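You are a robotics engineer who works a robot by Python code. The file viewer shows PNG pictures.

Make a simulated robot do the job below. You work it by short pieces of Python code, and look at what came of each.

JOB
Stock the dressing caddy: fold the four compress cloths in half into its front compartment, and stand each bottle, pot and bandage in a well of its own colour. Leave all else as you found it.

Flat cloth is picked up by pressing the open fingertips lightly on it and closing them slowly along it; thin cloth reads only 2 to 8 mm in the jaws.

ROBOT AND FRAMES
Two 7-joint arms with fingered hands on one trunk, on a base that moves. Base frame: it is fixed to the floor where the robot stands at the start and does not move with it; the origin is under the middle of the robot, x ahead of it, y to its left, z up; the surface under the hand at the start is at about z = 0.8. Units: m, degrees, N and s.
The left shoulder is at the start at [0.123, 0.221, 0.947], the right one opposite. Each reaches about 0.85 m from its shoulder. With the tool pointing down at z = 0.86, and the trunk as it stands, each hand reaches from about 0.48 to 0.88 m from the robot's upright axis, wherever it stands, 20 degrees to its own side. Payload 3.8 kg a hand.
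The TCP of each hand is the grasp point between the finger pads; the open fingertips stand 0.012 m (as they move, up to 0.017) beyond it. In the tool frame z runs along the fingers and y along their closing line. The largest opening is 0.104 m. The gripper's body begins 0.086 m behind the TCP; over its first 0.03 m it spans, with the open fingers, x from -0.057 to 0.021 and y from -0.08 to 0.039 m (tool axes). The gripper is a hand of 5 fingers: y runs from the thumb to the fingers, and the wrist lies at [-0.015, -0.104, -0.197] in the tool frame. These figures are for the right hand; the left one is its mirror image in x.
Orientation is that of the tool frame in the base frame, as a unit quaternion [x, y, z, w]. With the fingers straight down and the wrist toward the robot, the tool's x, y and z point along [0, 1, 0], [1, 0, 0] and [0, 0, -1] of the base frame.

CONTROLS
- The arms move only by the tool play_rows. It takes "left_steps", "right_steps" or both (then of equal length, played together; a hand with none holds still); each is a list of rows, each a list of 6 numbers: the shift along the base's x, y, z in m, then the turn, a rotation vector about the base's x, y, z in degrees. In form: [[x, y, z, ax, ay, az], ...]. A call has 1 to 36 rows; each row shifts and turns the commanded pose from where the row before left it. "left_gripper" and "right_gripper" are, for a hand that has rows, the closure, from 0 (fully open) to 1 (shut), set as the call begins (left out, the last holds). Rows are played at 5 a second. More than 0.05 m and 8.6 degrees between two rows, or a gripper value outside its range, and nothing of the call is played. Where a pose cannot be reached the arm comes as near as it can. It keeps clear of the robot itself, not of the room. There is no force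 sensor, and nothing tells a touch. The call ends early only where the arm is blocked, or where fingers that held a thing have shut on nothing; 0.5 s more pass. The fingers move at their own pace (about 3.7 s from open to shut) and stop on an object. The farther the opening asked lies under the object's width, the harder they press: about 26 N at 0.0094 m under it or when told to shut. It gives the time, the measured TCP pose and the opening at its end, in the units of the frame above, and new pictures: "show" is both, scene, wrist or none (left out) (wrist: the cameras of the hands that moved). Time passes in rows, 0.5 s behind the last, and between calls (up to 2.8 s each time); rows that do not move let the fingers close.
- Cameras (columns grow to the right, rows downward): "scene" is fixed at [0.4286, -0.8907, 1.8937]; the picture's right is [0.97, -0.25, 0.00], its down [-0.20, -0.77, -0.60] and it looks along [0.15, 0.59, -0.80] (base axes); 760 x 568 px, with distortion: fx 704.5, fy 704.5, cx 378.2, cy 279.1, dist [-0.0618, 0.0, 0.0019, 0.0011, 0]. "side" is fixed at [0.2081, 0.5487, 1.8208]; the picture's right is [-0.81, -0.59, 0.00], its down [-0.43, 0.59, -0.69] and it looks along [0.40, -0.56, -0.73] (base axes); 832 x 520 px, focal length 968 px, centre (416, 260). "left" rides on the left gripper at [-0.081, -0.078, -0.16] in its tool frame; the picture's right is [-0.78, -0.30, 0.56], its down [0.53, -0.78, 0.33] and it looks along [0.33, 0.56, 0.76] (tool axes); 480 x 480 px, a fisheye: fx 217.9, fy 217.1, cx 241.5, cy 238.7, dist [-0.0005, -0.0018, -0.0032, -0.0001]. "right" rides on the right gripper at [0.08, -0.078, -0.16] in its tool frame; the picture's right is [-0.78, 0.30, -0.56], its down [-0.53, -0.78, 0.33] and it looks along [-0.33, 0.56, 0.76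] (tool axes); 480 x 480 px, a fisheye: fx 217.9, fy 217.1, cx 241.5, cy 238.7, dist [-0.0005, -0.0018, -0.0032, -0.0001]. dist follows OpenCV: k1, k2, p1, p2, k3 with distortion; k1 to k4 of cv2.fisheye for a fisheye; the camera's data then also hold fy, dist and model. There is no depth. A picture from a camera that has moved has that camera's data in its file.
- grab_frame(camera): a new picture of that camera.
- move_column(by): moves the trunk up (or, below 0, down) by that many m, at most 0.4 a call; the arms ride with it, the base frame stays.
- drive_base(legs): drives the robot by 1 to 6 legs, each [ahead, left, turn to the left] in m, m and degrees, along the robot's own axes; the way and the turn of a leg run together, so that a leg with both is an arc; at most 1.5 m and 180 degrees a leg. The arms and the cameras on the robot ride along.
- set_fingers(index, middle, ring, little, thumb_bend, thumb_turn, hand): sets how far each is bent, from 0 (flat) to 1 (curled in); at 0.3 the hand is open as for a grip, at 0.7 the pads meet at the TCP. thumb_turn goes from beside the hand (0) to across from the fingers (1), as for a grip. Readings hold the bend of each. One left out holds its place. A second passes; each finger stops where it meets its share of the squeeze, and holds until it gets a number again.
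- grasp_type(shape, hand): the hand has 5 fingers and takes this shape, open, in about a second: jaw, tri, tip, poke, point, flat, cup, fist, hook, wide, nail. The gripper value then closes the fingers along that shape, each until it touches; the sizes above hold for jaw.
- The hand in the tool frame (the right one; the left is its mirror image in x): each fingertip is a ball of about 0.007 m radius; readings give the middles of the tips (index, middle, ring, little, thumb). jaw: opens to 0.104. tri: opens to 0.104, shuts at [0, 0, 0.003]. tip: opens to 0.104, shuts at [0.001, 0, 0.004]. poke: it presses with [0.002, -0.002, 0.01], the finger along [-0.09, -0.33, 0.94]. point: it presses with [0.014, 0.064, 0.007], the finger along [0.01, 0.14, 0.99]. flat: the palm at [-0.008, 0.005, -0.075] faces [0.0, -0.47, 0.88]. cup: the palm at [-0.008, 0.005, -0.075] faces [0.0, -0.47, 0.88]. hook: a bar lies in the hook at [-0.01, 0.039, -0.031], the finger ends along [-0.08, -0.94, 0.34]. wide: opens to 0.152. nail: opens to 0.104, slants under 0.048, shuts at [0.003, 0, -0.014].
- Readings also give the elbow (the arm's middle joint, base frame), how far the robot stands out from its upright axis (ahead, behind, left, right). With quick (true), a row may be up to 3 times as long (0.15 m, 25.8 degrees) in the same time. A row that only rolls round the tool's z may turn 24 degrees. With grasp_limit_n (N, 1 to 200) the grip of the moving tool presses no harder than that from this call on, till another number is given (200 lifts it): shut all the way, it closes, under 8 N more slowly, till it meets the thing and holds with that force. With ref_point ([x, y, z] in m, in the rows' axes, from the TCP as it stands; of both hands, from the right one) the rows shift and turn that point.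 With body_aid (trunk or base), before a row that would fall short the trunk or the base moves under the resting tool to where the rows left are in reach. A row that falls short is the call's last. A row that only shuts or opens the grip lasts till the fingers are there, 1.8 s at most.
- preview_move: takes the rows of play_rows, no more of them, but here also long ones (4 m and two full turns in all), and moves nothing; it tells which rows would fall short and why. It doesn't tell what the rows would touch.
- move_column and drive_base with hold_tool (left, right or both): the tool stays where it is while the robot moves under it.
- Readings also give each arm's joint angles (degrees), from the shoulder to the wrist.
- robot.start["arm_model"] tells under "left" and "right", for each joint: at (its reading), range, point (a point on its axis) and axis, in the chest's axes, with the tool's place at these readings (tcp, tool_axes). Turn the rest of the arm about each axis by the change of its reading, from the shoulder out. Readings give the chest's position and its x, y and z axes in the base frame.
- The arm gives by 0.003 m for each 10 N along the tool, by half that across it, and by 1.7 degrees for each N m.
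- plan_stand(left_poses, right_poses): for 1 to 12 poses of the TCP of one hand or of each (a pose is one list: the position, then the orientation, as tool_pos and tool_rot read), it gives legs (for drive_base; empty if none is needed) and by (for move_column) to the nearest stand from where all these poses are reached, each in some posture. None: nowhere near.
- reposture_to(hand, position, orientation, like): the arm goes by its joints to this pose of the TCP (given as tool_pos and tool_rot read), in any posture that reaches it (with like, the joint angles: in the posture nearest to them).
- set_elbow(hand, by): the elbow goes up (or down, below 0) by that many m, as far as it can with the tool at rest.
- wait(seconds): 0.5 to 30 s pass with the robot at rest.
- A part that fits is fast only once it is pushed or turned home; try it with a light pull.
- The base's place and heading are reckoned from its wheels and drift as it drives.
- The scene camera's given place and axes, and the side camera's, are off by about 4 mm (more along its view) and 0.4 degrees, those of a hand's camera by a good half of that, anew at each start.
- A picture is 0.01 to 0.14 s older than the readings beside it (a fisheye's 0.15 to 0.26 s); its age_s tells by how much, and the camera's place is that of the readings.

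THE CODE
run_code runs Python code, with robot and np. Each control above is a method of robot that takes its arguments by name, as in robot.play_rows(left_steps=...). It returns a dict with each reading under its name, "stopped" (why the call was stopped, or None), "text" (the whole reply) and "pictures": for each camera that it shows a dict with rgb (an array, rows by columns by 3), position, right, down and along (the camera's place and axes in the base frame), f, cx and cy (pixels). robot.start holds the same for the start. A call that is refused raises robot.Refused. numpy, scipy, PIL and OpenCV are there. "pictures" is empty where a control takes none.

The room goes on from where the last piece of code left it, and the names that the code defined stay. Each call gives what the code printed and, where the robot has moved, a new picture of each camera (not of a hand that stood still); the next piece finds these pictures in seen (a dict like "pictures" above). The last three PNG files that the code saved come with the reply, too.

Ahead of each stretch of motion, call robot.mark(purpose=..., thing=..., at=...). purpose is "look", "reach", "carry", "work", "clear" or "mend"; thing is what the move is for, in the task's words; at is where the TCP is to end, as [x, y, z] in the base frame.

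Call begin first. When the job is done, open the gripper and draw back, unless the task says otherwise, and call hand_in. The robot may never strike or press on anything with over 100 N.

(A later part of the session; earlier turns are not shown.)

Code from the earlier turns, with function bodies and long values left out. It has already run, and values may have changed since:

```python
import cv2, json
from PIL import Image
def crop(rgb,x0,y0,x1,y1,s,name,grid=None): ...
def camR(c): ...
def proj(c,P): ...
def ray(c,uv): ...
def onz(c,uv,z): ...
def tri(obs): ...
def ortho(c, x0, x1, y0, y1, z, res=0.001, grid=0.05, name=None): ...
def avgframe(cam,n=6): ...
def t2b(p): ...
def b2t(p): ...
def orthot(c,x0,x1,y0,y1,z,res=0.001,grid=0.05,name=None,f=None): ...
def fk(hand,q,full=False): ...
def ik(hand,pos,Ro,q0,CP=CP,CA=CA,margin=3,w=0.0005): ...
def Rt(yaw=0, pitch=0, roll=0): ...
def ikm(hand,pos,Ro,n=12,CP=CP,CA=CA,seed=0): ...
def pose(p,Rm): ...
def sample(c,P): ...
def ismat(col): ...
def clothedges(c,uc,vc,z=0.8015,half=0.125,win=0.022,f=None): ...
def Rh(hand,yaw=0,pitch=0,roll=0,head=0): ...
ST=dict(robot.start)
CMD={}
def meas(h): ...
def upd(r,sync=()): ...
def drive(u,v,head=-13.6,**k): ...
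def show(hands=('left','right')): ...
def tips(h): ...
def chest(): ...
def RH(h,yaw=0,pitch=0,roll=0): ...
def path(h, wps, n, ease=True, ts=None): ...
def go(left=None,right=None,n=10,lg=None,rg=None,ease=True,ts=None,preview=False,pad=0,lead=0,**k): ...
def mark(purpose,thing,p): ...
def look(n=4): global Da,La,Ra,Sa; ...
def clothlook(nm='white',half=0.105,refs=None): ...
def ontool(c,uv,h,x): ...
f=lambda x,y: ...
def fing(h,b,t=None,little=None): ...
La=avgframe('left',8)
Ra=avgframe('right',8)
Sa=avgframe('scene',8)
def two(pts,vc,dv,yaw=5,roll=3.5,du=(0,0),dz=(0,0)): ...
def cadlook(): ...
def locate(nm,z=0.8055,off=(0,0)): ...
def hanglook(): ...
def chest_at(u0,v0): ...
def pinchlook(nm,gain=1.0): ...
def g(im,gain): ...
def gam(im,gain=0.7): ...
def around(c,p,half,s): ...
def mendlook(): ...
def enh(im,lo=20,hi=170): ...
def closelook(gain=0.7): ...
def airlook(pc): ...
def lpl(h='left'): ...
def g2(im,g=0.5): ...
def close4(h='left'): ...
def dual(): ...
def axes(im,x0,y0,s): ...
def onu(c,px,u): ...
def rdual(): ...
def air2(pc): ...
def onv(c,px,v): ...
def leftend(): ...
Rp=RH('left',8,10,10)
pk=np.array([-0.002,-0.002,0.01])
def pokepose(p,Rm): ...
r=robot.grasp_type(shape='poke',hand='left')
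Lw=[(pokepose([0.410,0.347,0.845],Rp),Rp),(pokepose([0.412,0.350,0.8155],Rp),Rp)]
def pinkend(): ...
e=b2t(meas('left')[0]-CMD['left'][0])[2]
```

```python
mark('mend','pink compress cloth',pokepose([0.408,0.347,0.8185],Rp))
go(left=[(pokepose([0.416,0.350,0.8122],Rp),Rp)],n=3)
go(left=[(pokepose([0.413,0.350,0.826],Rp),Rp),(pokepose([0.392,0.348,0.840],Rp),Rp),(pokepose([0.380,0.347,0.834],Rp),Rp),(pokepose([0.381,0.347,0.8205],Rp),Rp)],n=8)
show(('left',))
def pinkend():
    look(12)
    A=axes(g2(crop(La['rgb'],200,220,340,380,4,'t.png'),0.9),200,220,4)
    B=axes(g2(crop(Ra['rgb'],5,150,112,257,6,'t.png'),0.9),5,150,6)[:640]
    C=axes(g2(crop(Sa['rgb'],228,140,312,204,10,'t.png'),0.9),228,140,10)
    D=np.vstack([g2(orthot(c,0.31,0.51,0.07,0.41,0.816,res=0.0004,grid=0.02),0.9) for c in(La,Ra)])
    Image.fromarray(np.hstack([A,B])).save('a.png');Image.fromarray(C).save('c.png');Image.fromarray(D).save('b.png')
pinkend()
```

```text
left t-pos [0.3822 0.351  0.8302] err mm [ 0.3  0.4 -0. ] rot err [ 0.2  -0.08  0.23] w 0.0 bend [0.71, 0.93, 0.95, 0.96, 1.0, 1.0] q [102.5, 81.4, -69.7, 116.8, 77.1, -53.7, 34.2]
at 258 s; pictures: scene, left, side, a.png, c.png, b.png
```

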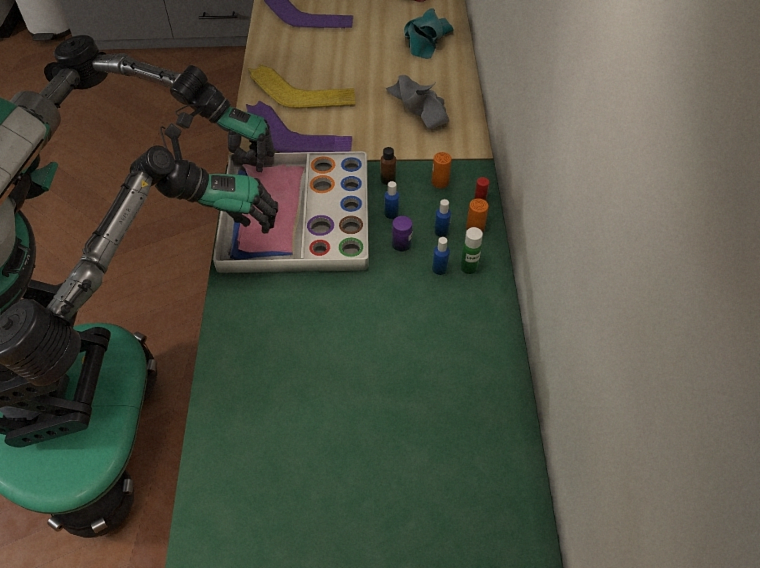

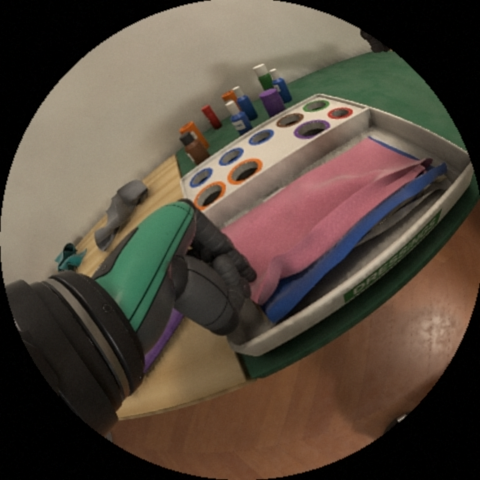

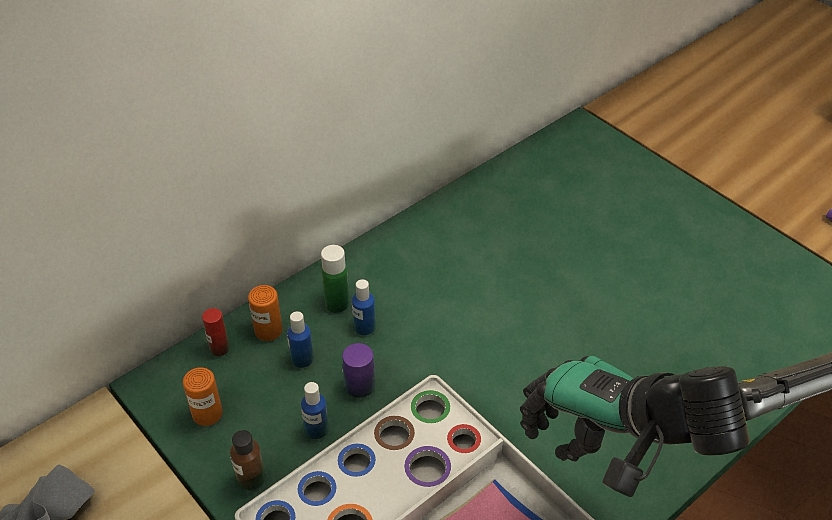

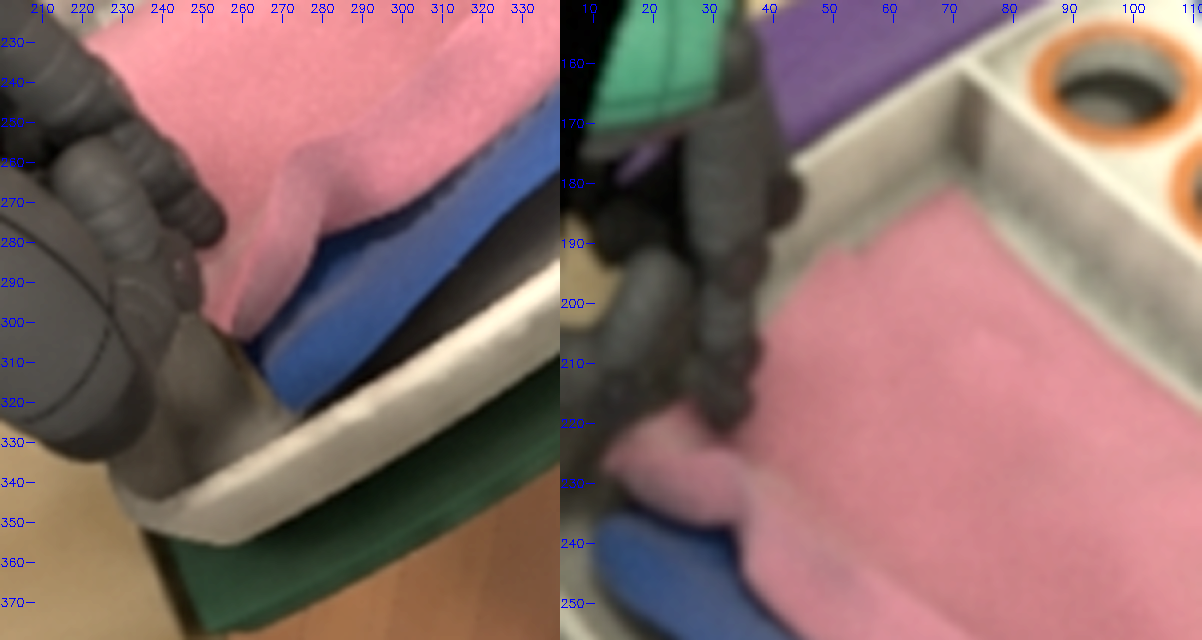

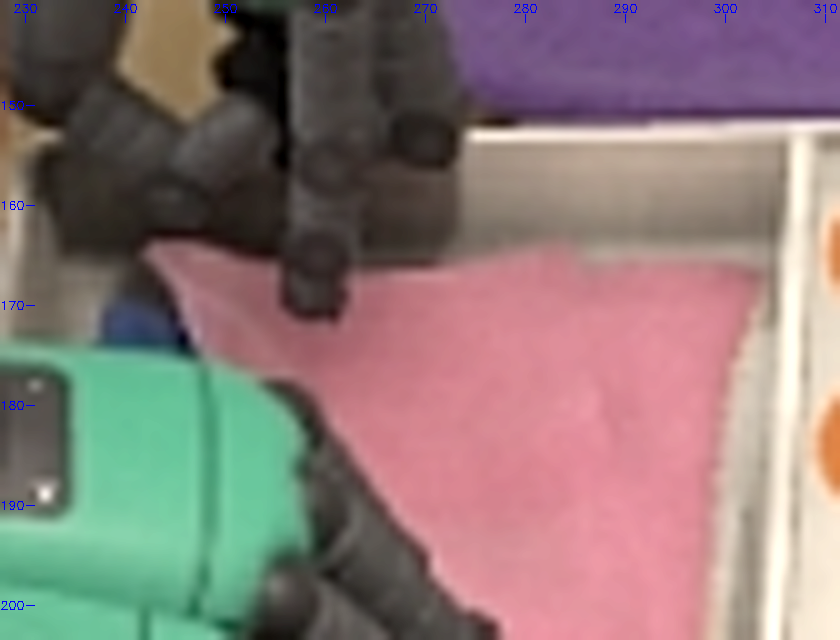

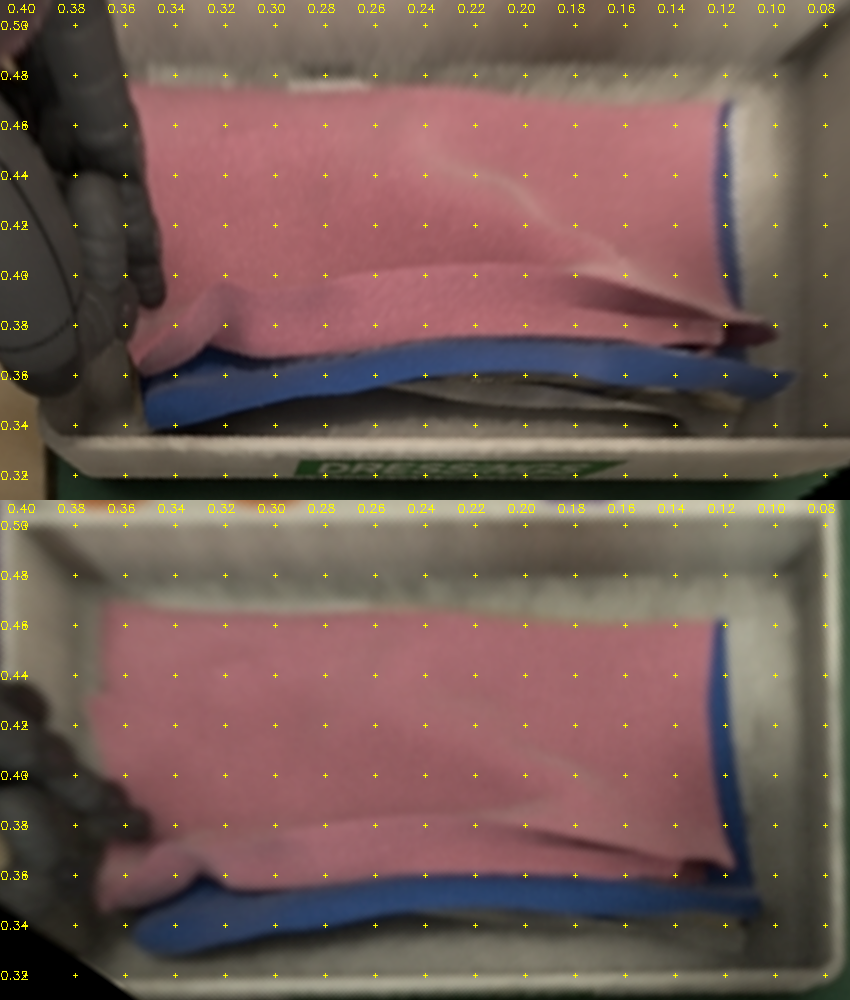

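```python
go(left=[(pokepose([0.396,0.347,0.8188],Rp),Rp)],n=4)
show(('left',)); pinkend()
```

```text
left t-pos [0.3977 0.3506 0.8289] err mm [ 0.9 -0.1  0.4] rot err [ 0.21 -0.1   0.07] w 0.0 bend [0.71, 0.93, 0.95, 0.96, 1.0, 1.0] q [106.4, 78.8, -74.0, 113.5, 77.2, -53.1, 33.5]
at 259 s; pictures: scene, left, side, a.png, c.png, b.png
```

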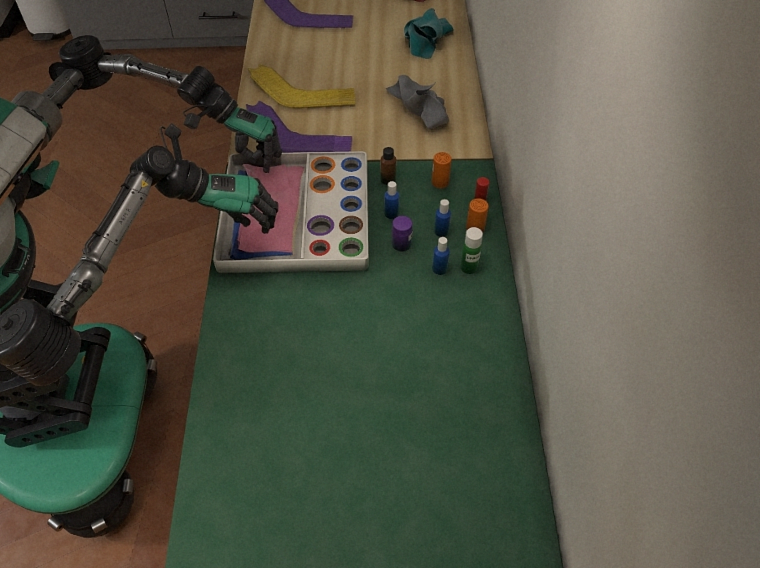

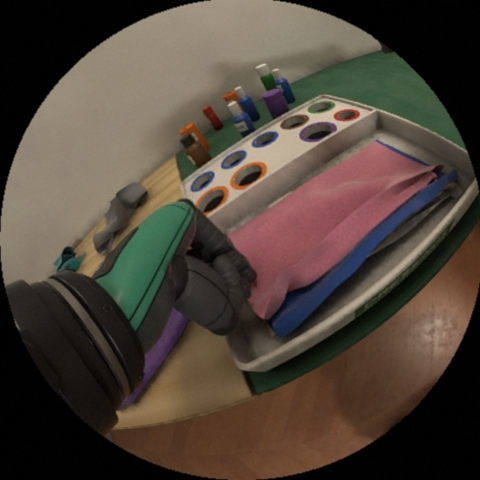

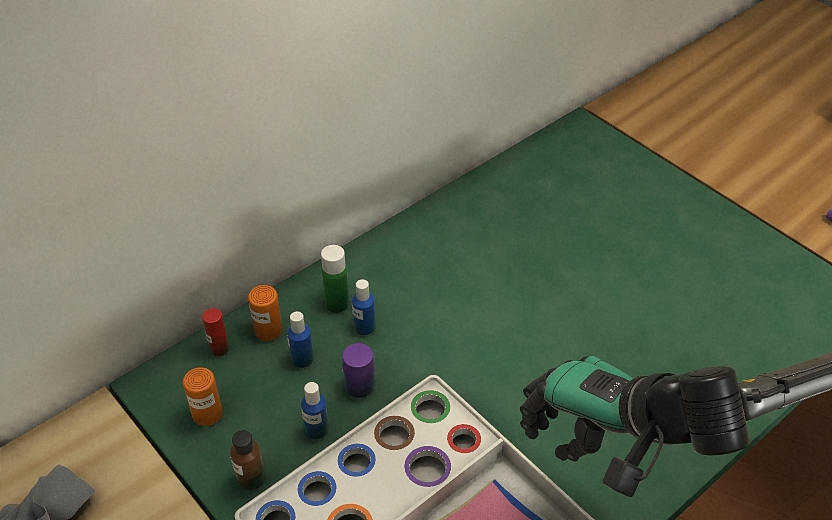

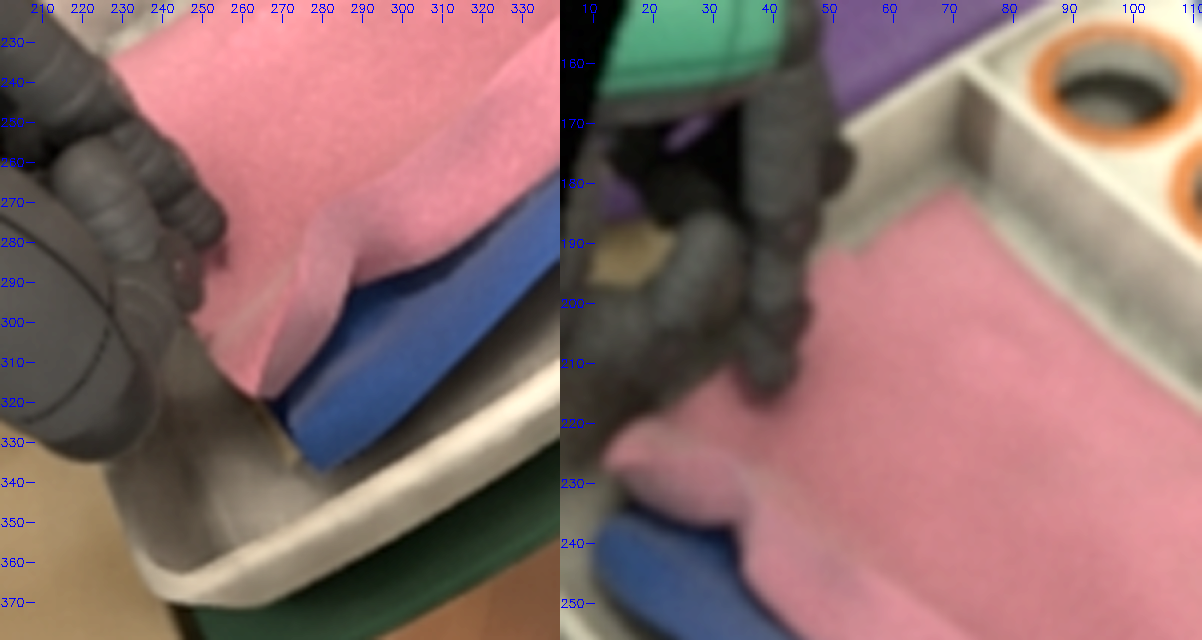

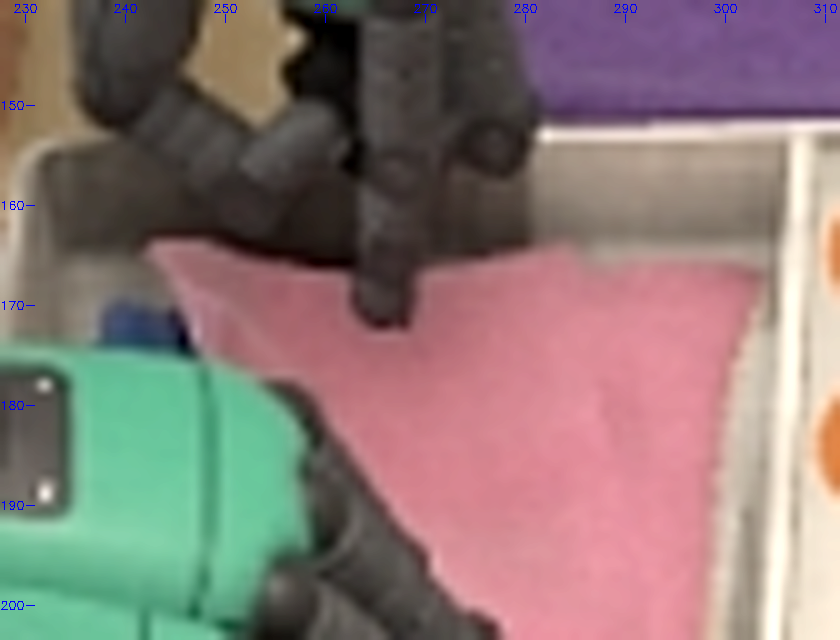

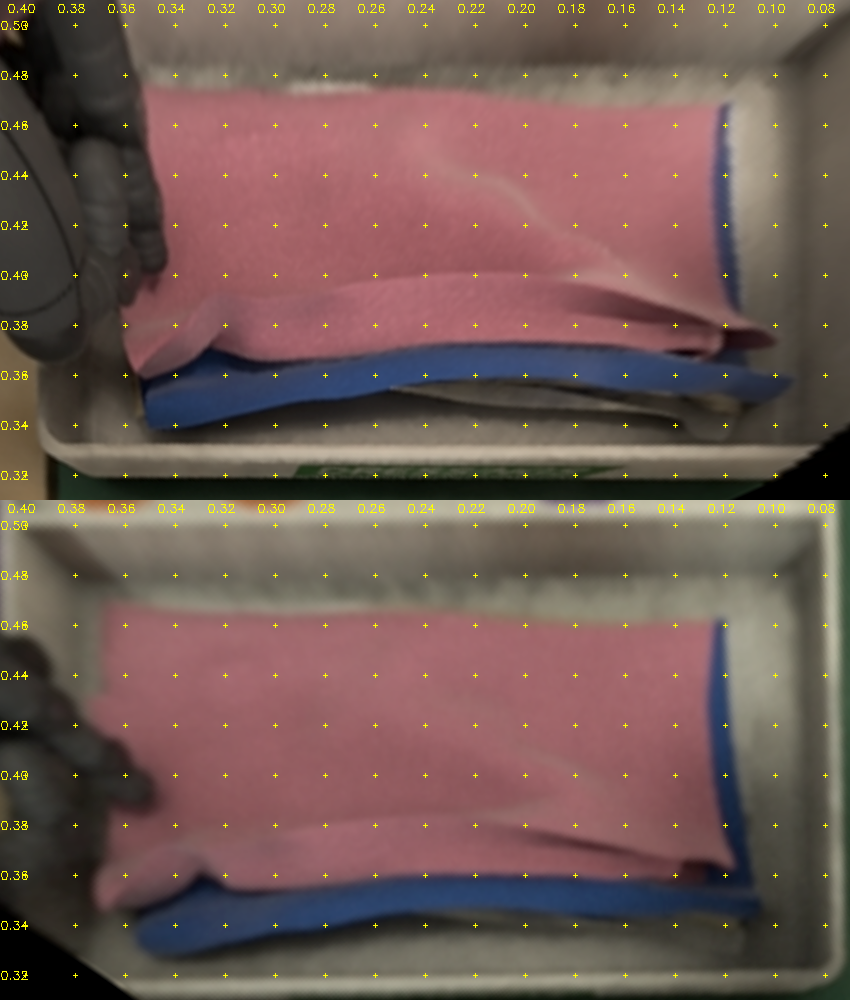

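```python
from scipy.ndimage import gaussian_filter
def avgf(cam,n):
    fs=[robot.grab_frame(camera=cam) for _ in range(n)]
    fs=[f['pictures'][cam] if 'pictures' in f else f for f in fs]
    c=dict(fs[0]); c['rgb']=np.mean([f['rgb'].astype(np.float32) for f in fs],0); return c
Lf,Rf,Sf=avgf('left',30),avgf('right',30),avgf('scene',30)
def hp(c,z=0.816):
    im=orthot(c,0.33,0.49,0.10,0.39,z,res=0.0003,grid=None).astype(np.float32)
    pink=((im[...,0]>im[...,1]*1.25)&(im[...,0]>50)).astype(np.float32); pink=cv2.erode(pink,np.ones((9,9)))
    L=np.log(im.sum(2)+1); bl=gaussian_filter(L*pink,25)/(gaussian_filter(pink,25)+1e-6); sm=gaussian_filter(L*pink,2)/(gaussian_filter(pink,2)+1e-6)
    o=np.clip(128+(sm-bl)*1800,0,255)*pink
    out=np.where(pink[...,None]>0,o[...,None].repeat(3,2),np.clip(im*1.3,0,255)).astype(np.uint8).copy()
    for u in np.arange(0.34,0.49,0.02): cv2.putText(out,'%.2f'%u,(0,int((0.49-u)/0.0003)+4),0,0.4,(255,255,0),1)
    for v in np.arange(0.12,0.39,0.02): cv2.putText(out,'%.2f'%v,(int((0.39-v)/0.0003)-14,12),0,0.4,(255,255,0),1)
    return out
Image.fromarray(hp(Lf)).save('a.png');Image.fromarray(hp(Rf)).save('b.png');Image.fromarray(hp(Sf)).save('c.png')
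for nm,obs in dict(step=[(Sa,(284.8,163.9)),(Ra,(51,191.3))],corner=[(Sa,(303.3,166.3)),(Ra,(69.8,180.3))]).items():
    P,e=tri(obs); print(nm,b2t(P).round(4),e)
```

```text
step [0.4319 0.375  0.814 ] [-0.1  0.5 -0.1 -0.3]
corner [0.4728 0.3735 0.8095] [ 0.  -0.1  0.   0.1]
at 259 s; pictures: a.png, b.png, c.png
```

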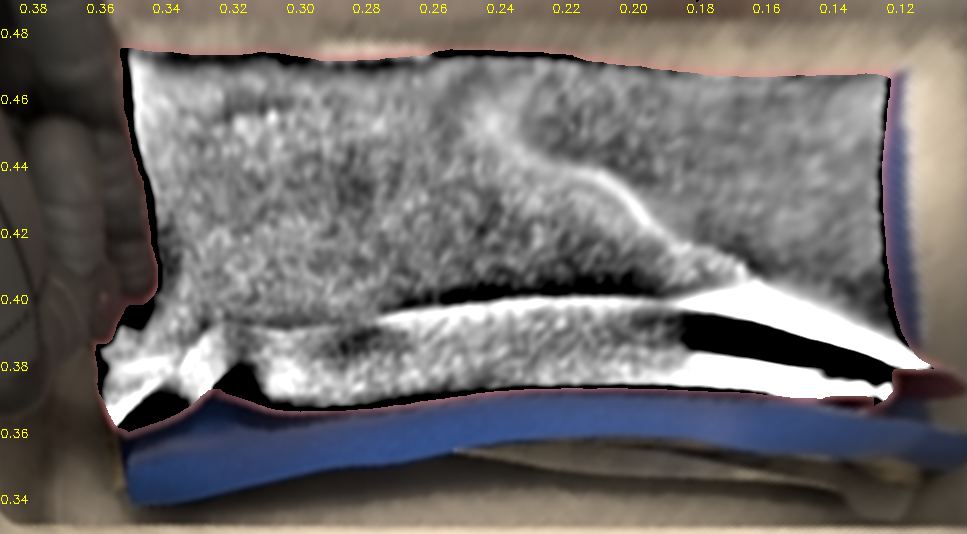

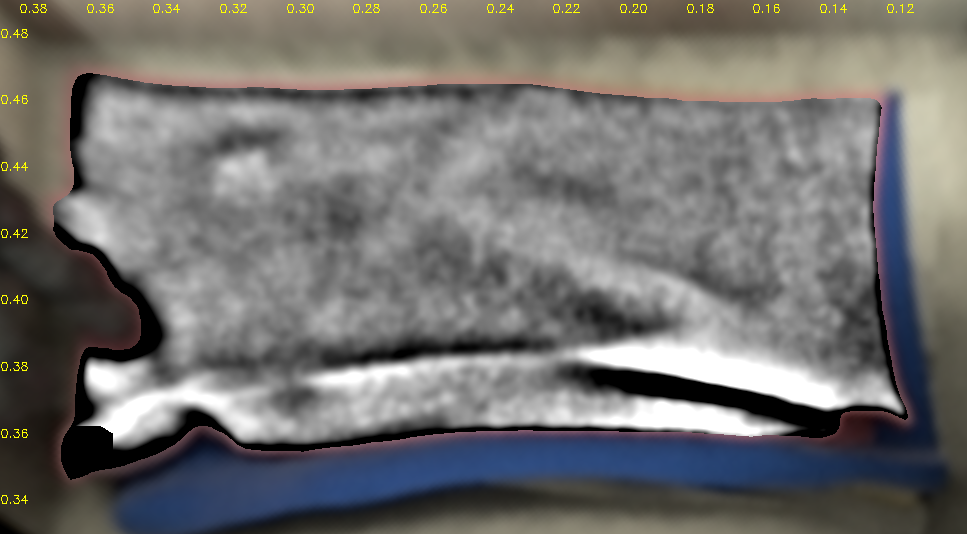

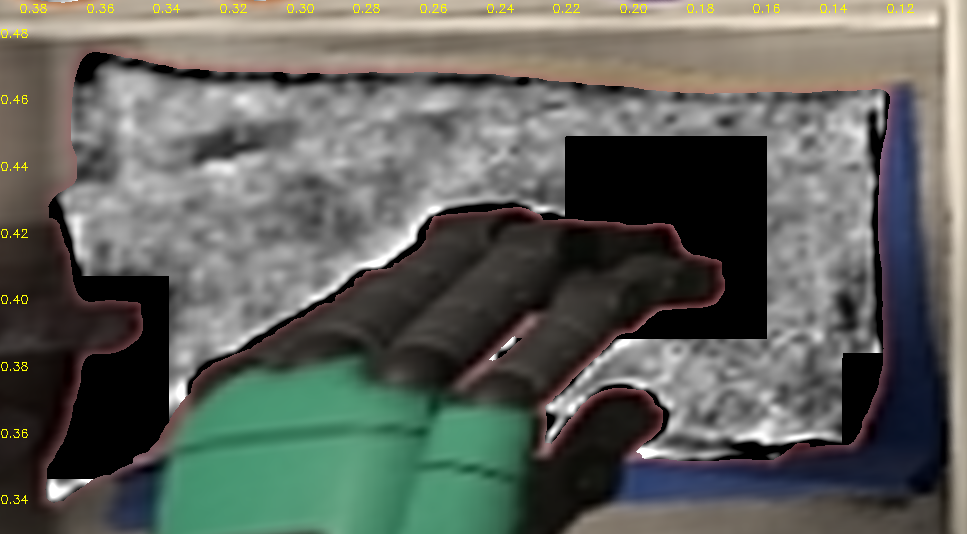

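```python
go(left=[(pokepose([0.390,0.347,0.828],Rp),Rp),(pokepose([0.376,0.347,0.830],Rp),Rp),(pokepose([0.375,0.347,0.8165],Rp),Rp)],n=6)
show(('left',))
go(left=[(pokepose([0.392,0.347,0.8158],Rp),Rp)],n=4)
show(('left',)); print(tips('left')[0]); pinkend()
```

```text
left t-pos [0.3767 0.351  0.8268] err mm [0.9 0.4 0.6] rot err [ 0.12 -0.17  0.24] w 0.0 bend [0.71, 0.93, 0.95, 0.96, 1.0, 1.0] q [105.4, 82.6, -73.3, 118.2, 77.1, -52.7, 34.9]
left t-pos [0.3933 0.3511 0.8259] err mm [0.4 0.5 0.4] rot err [-0.19 -0.03  0.04] w 0.0 bend [0.71, 0.93, 0.95, 0.96, 1.0, 1.0] q [105.0, 79.7, -73.1, 114.3, 77.4, -52.6, 33.5]
[0.39359526 0.34863015 0.8232616 ]
at 262 s; pictures: scene, left, side, a.png, c.png, b.png
```

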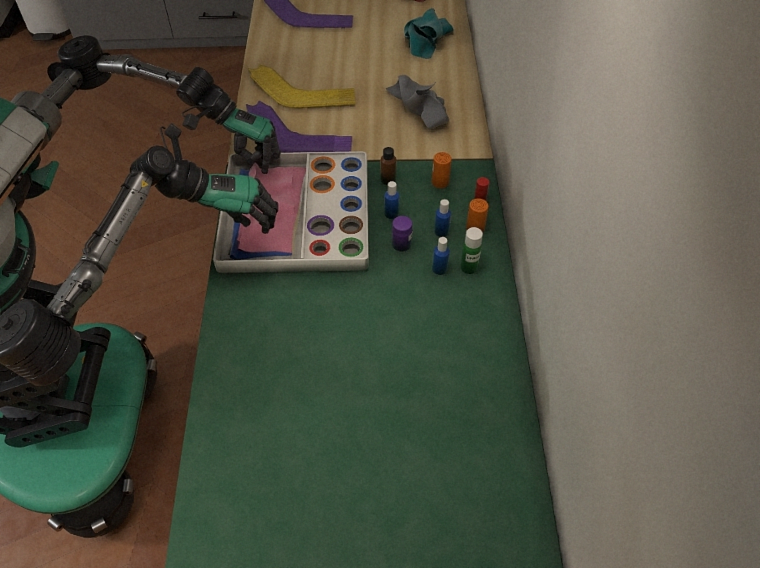

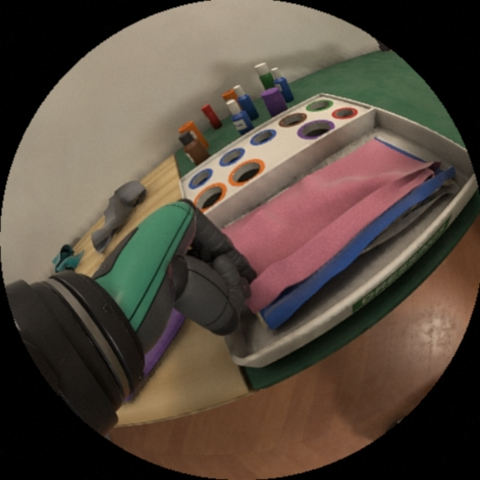

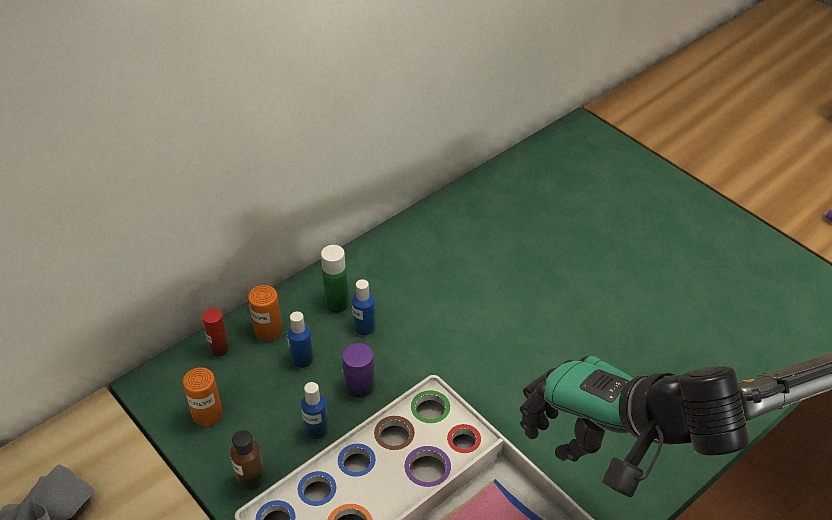

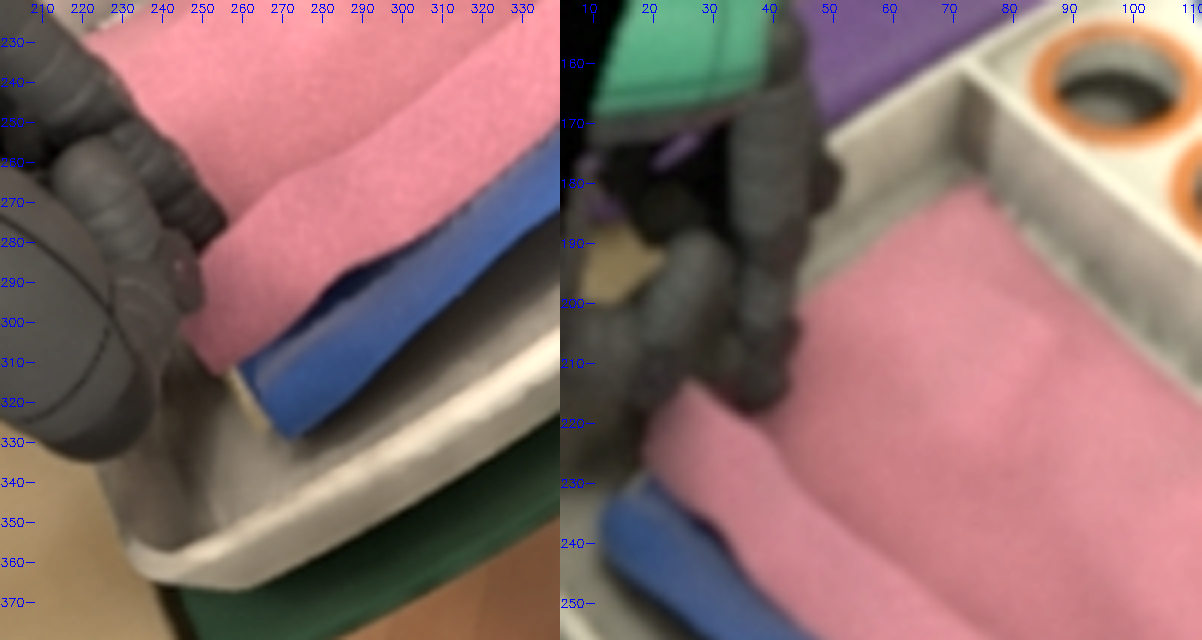

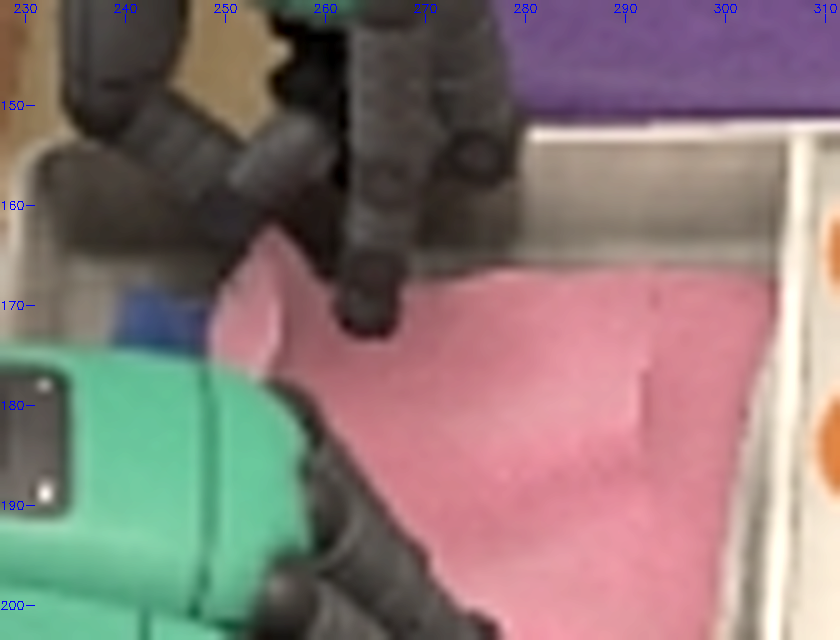

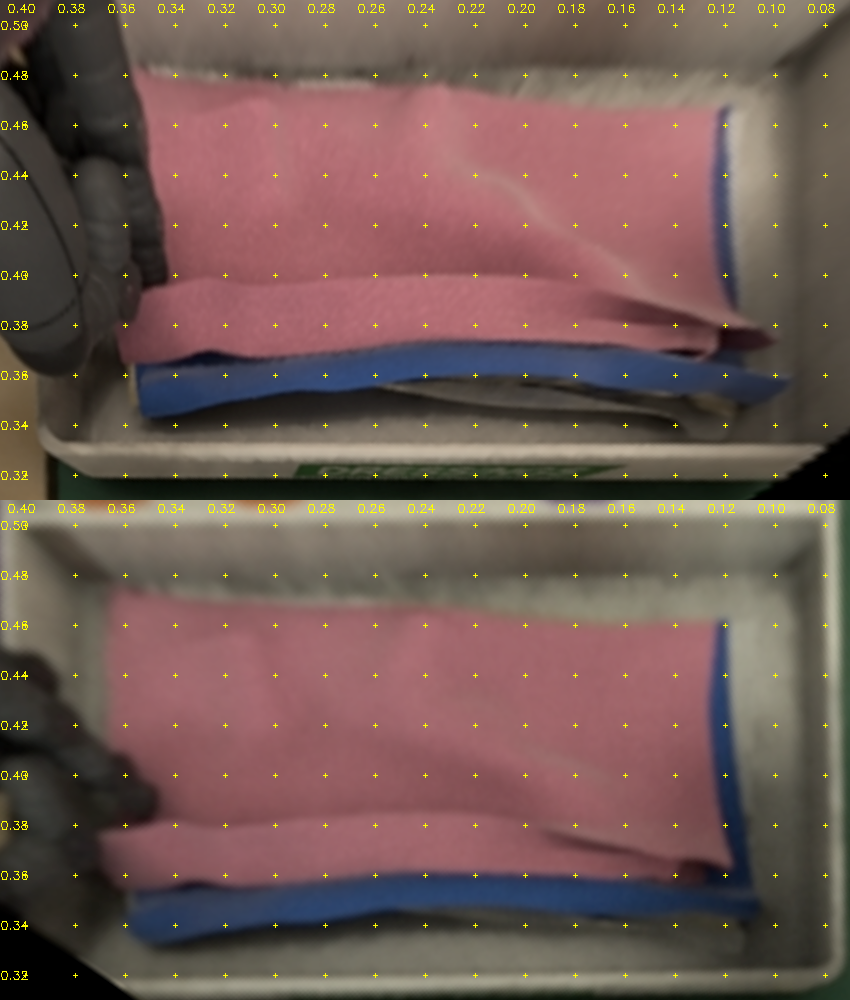

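```python
Sb,Db=avgframe('scene',16),avgframe('side',16)
Image.fromarray(axes(g2(crop(Sb['rgb'],300,138,510,285,7,'t.png'),0.8),300,138,7)).save('a.png')
Image.fromarray(axes(g2(crop(Db['rgb'],170,235,400,500,4,'t.png'),0.8),170,235,4)).save('b.png')
Image.fromarray(axes(g2(crop(Db['rgb'],230,365,510,520,5,'t.png'),0.8),230,365,5)).save('c.png')
print(robot.start['arm_model']['left'])
```

```text
{'at': [118.71, 53.86, -61.61, 113.32, 73.57, -98.38, 53.37], 'range': [[-66.0, 170.0], [-23.0, 147.0], [-147.0, 147.0], [2.0, 144.0], [-164.0, 164.0], [-115.0, 115.0], [-172.0, 172.0]], 'point': [[0.0396, 0.1521, 0.0001], [0.0396, 0.2211, 0.0001], [0.0849, 0.2919, 0.025], [0.2023, 0.4416, 0.1054], [0.2375, 0.3739, 0.1833], [0.2726, 0.1963, 0.3136], [0.3207, 0.1963, 0.2869]], 'axis': [[0.0, -1.0, 0.0], [-0.4807, 0.0, 0.8769], [-0.5172, -0.8075, -0.2835], [0.7596, -0.2804, -0.5869], [-0.1575, 0.7962, -0.5842], [-0.3905, -0.5936, -0.7037], [-0.8744, 0.0001, 0.4851]], 'slides': [False, False, False, False, False, False, False], 'tcp': [0.4481, 0.1814, 0.1757], 'tool_axes': [[0.002, 1.0, 0.0033], [0.9137, -0.0031, 0.4064], [0.4064, 0.0022, -0.9137]]}
at 262 s; pictures: b.png, t.png, c.png
```

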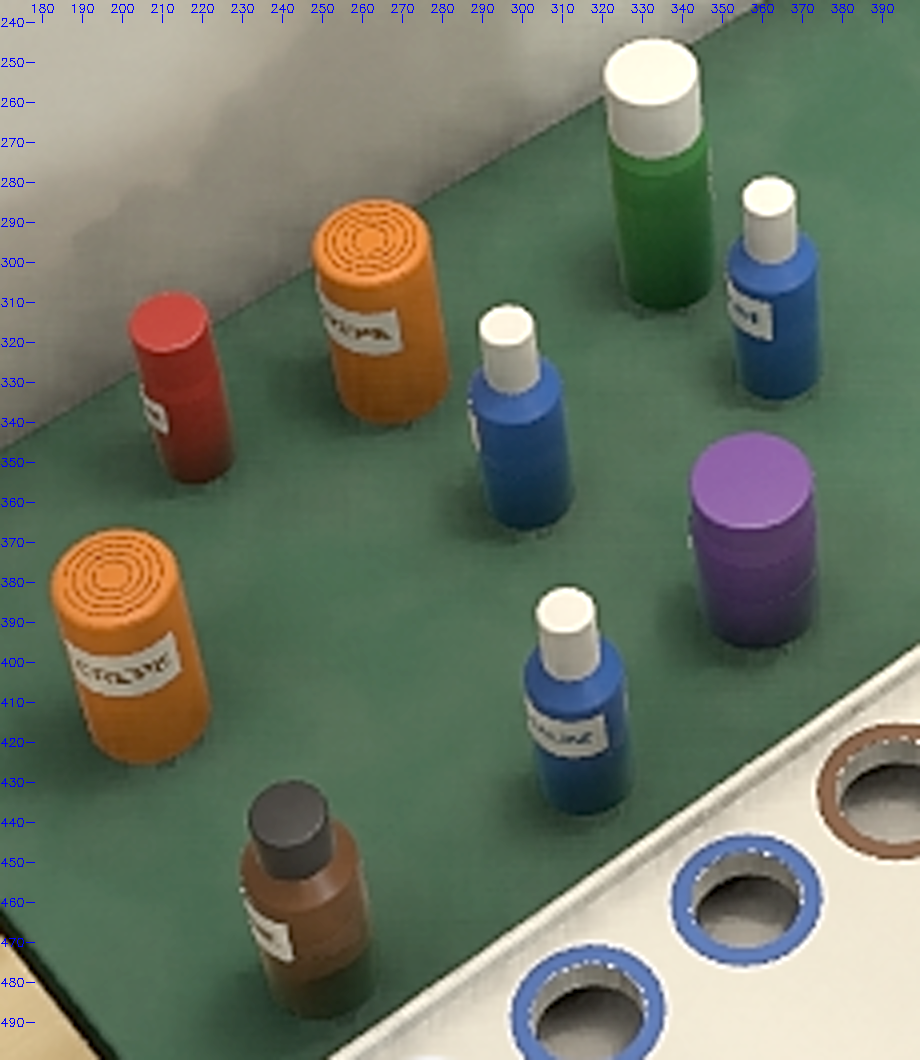

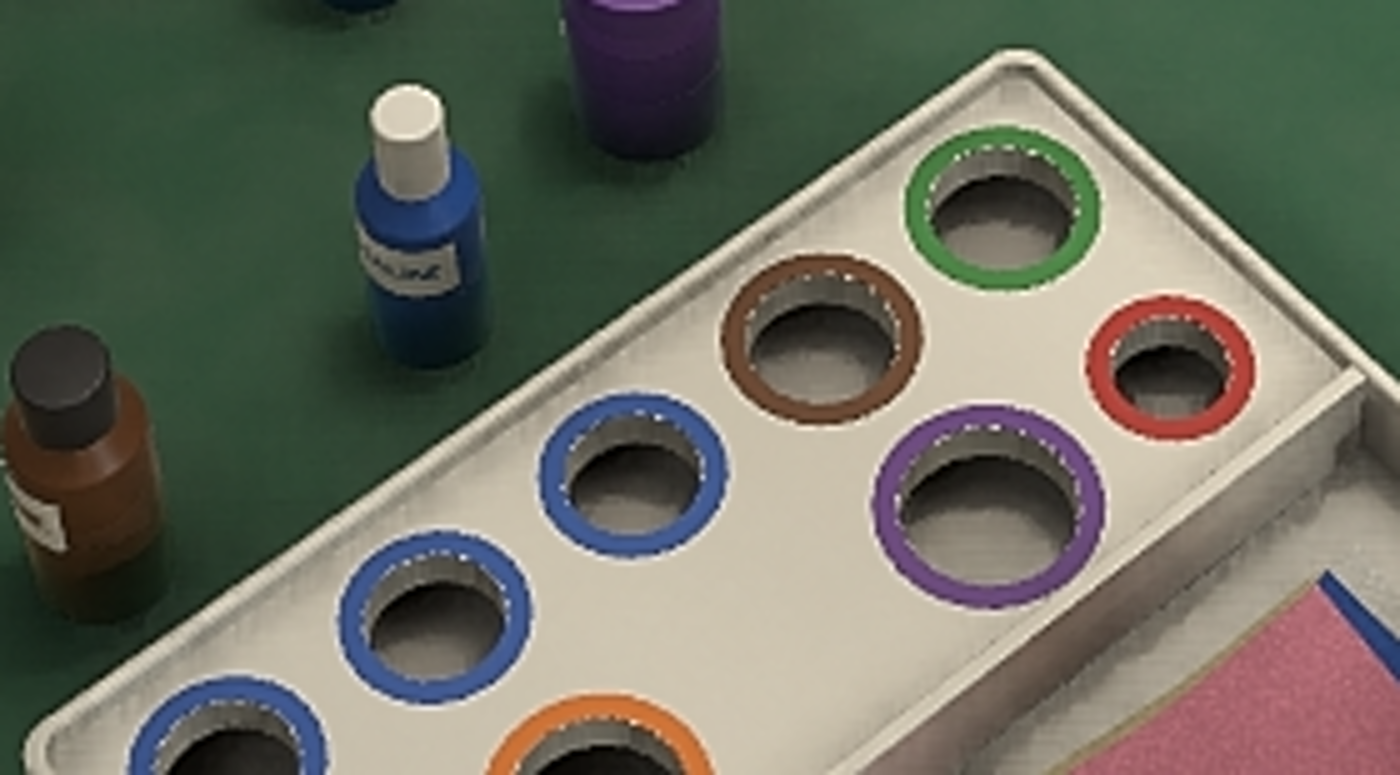

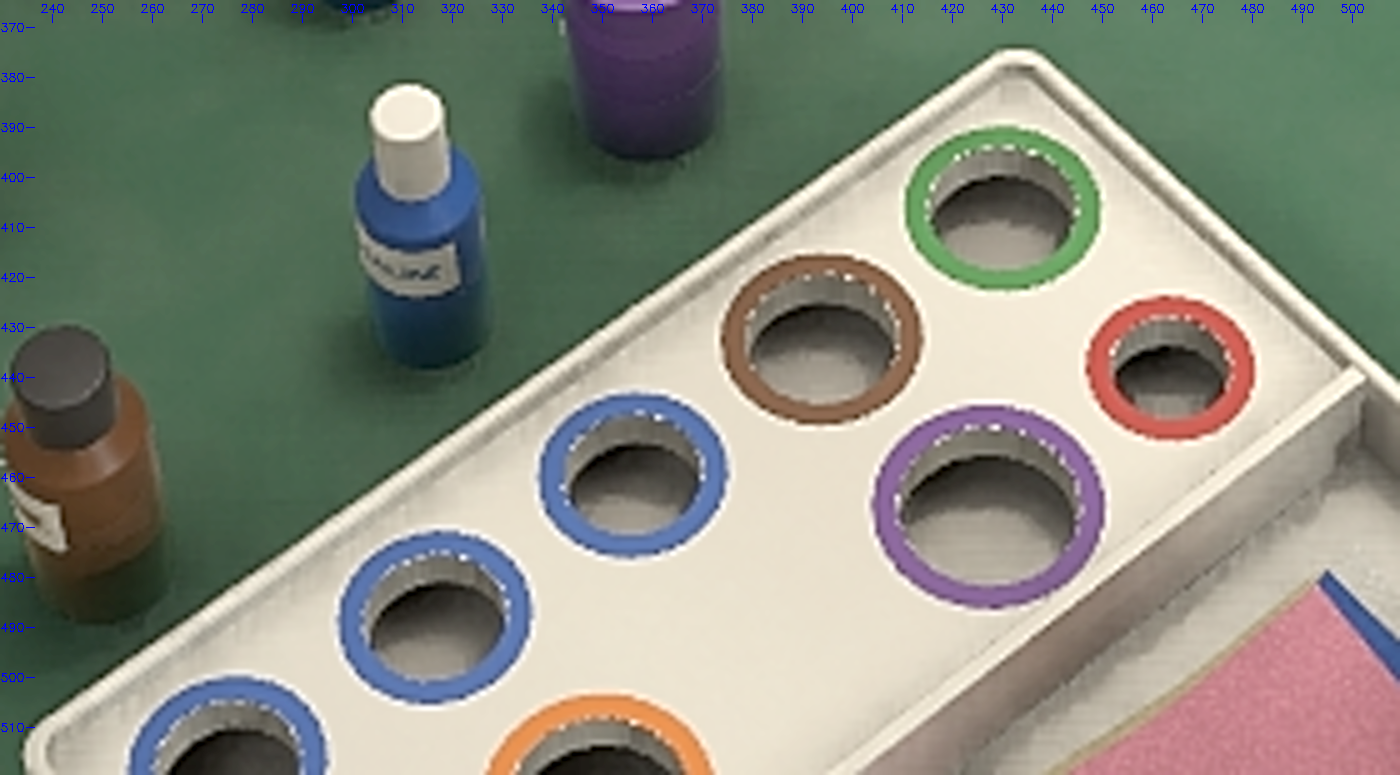

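```python
from scipy.optimize import least_squares
from scipy.ndimage import gaussian_filter1d, map_coordinates
def campos(c): return b2t(np.array(c['position']))
def cyl_contour(c,base,ax,r,h0,h1,top=True,bottom=True,sides=True,n=10,topmode='all'):
    # returns points (table frame) and points just outside; ax unit axis
    base=np.array(base,float); ax=np.array(ax,float); C=campos(c); d=C-base; d=d-ax*(d@ax); D=np.linalg.norm(d); e1=d/D; e2=np.cross(ax,e1)
    a=np.arccos(min(r/D,1)); P=[];Q=[]
    def pt(ang,h,rr=r): return base+ax*h+rr*(np.cos(ang)*e1+np.sin(ang)*e2)
    if sides:
        for s in(-1,1):
            for h in np.linspace(h0+0.15*(h1-h0),h1-0.15*(h1-h0),n): P.append(pt(s*a,h)); Q.append(pt(s*a,h,r+0.001))
    if bottom:
        for g in np.linspace(-a*0.8,a*0.8,n): P.append(pt(g,h0)); Q.append(pt(g,h0,r+0.001))
    if top:
        for g in (np.linspace(a*1.1,2*np.pi-a*1.1,n) if topmode=='far' else np.linspace(0,2*np.pi,2*n,endpoint=False)): P.append(pt(g,h1)); Q.append(pt(g,h1,r+0.001))
    return np.array(P),np.array(Q)
def circ(cen,r,n=36):
    g=np.linspace(0,2*np.pi,n,endpoint=False); e=np.stack([np.cos(g),np.sin(g),0*g],1); return np.array(cen)+r*e,np.array(cen)+(r+0.001)*e
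def edgefind(c,P,Q,rng):
    p=proj(c,t2b(P)); q=proj(c,t2b(Q)); nrm=q-p; nrm/=np.linalg.norm(nrm,axis=1)[:,None]+1e-9
    s=np.arange(-rng-1.5,rng+1.51,0.25); X=p[:,None,:]+nrm[:,None,:]*s[None,:,None]
    if '_f' not in c: c['_f']=np.sqrt(c['rgb'].astype(np.float32)+4)
    col=np.stack([map_coordinates(c['_f'][...,k],[X[...,1],X[...,0]],order=1,mode='nearest') for k in range(3)],-1)
    g=np.linalg.norm(gaussian_filter1d(col,2.2,axis=1,order=1),axis=2)*4
    w=np.exp(-0.5*(s/(rng*0.9))**2); k=np.argmax((g*w)[:,6:-6],1)+6; i=np.arange(len(p))
    a,b,cc=g[i,k-1],g[i,k],g[i,k+1]; off=np.clip(0.5*(a-cc)/(a-2*b+cc-1e-9),-1,1)
    e=p+nrm*(s[k]+off*0.25)[:,None]; H,W=c['rgb'].shape[:2]
    ok=(b>0.18)&(b>=a)&(b>=cc)&(p[:,0]>3)&(p[:,0]<W-4)&(p[:,1]>3)&(p[:,1]<H-4)
    if c.get('model')=='fisheye': ok&=np.hypot(p[:,0]-240,p[:,1]-240)<232
    if 'mask' in c: ok&=~c['mask'][np.clip(p[:,1].round().astype(int),0,H-1),np.clip(p[:,0].round().astype(int),0,W-1)]
    return e,nrm,ok
def efit(model,x0,cams,rngs=(3,2,1.2),prior=None,sc=0.4):
    x=np.array(x0,float)
    for rng in rngs:
        obs=[edgefind(c,*model(x,c),rng) for c in cams]
        def f(xx):
            r=[(((proj(c,t2b(model(xx,c)[0]))-e)*n).sum(1))[ok] for c,(e,n,ok) in zip(cams,obs)]
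            if prior is not None: r.append(prior(xx))
            return np.concatenate(r)
        s=least_squares(f,x,loss='cauchy',f_scale=sc,x_scale=0.001,diff_step=None); x=s.x
    return x,float(np.median(np.abs(s.fun))),len(s.fun)
def draw(c,Ps,x0,y0,x1,y1,s,g=0.8):
    im=g2(cv2.resize(c['rgb'][y0:y1,x0:x1],None,fx=s,fy=s,interpolation=cv2.INTER_CUBIC),g).copy()
    for p in proj(c,t2b(Ps)): cv2.circle(im,(int(round((p[0]-x0+0.5)*s)),int(round((p[1]-y0+0.5)*s))),1,(255,255,0),-1)
    return im
Z=np.array([0,0,1.])
IT=dict(brown=[0.661,0.339,0.016,0.058,0.011,0.082],blue1=[0.665,0.238,0.0145,0.062,0.008,0.085],blue2=[0.765,0.187,0.0145,0.062,0.008,0.085],blue3=[0.755,0.091,0.0145,0.062,0.008,0.085],
 green=[0.813,0.094,0.016,0.075,0.015,0.10],purple=[0.683,0.156,0.019,0.063,0.019,0.063],orange1=[0.772,0.329,0.019,0.073,0.019,0.073],orange2=[0.835,0.194,0.019,0.073,0.019,0.073],red=[0.850,0.261,0.012,0.068,0.012,0.068])
def item_contour(c,base,dims,ax=Z,bottom=True):
    rb,hb,rc,H=dims
    if abs(H-hb)<1e-4: return cyl_contour(c,base,ax,rb,0,H,bottom=bottom)
    a=cyl_contour(c,base,ax,rb,0,hb-0.004,top=False,bottom=bottom); b=cyl_contour(c,base,ax,rc,H-0.014,H,bottom=False,n=6)
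    return np.vstack([a[0],b[0]]),np.vstack([a[1],b[1]])
RES={}
for cam,c,z0 in(('side',Db,0.7955),('scene',Sb,0.8015)):
    allP=[]
    for k,(u,v,rb,hb,rc,H) in IT.items():
        one=abs(H-hb)<1e-4
        def md(x,c): return item_contour(c,[x[0],x[1],z0],(x[2],x[3] if one else hb,x[2] if one else x[4],x[3]))
        du=-0.004 if cam=='side' else -0.002; dv=0.004 if cam=='side' else 0.001
        x,e,n=efit(md,[u+du,v+dv,rb,H,rc],[c],rngs=(6,4,3,2,1.2),prior=lambda x:np.array([(x[4]-rc)*20]))
        RES[cam,k]=x; allP.append(md(x,c)[0]); print(cam,k,x.round(4),round(e,2),n)
    Image.fromarray(draw(c,np.vstack(allP),*((170,235,400,500,4) if cam=='side' else (370,140,500,285,7)))).save('a.png' if cam=='side' else 'b.png')
```

```text
side brown [0.6537 0.3435 0.0157 0.0834 0.0105] 0.12 23
side blue1 [0.6667 0.2379 0.0133 0.0661 0.0087] 0.13 30
side blue2 [0.7683 0.1865 0.0139 0.0624 0.0085] 0.12 35
side blue3 [0.7577 0.0896 0.0139 0.0847 0.0086] 0.07 32
side green [0.8157 0.0924 0.0159 0.1026 0.0153] 0.07 37
side purple [0.6853 0.1552 0.019  0.0645 0.019 ] 0.06 32
side orange1 [0.7774 0.3283 0.0193 0.0578 0.019 ] 0.1 33
side orange2 [0.831  0.1965 0.0188 0.0676 0.019 ] 0.1 27
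side red [0.8544 0.2605 0.0121 0.0695 0.012 ] 0.13 28
scene brown [0.6585 0.3375 0.0156 0.0855 0.0112] 0.08 38
scene blue1 [0.6637 0.2364 0.0136 0.0881 0.0084] 0.06 43
scene blue2 [0.7653 0.1861 0.0137 0.0878 0.0086] 0.08 41
scene blue3 [0.7554 0.0887 0.0138 0.0878 0.0084] 0.06 38
scene green [0.8131 0.0921 0.0157 0.1028 0.0153] 0.1 31
scene purple [0.6821 0.1541 0.0191 0.0636 0.019 ] 0.09 31
scene orange1 [0.7722 0.3303 0.0184 0.0702 0.019 ] 0.06 30
scene orange2 [0.8331 0.1827 0.0186 0.0826 0.019 ] 0.05 35
scene red [0.8483 0.2528 0.0126 0.0782 0.012 ] 0.12 24
at 262 s; pictures: a.png, b.png
```

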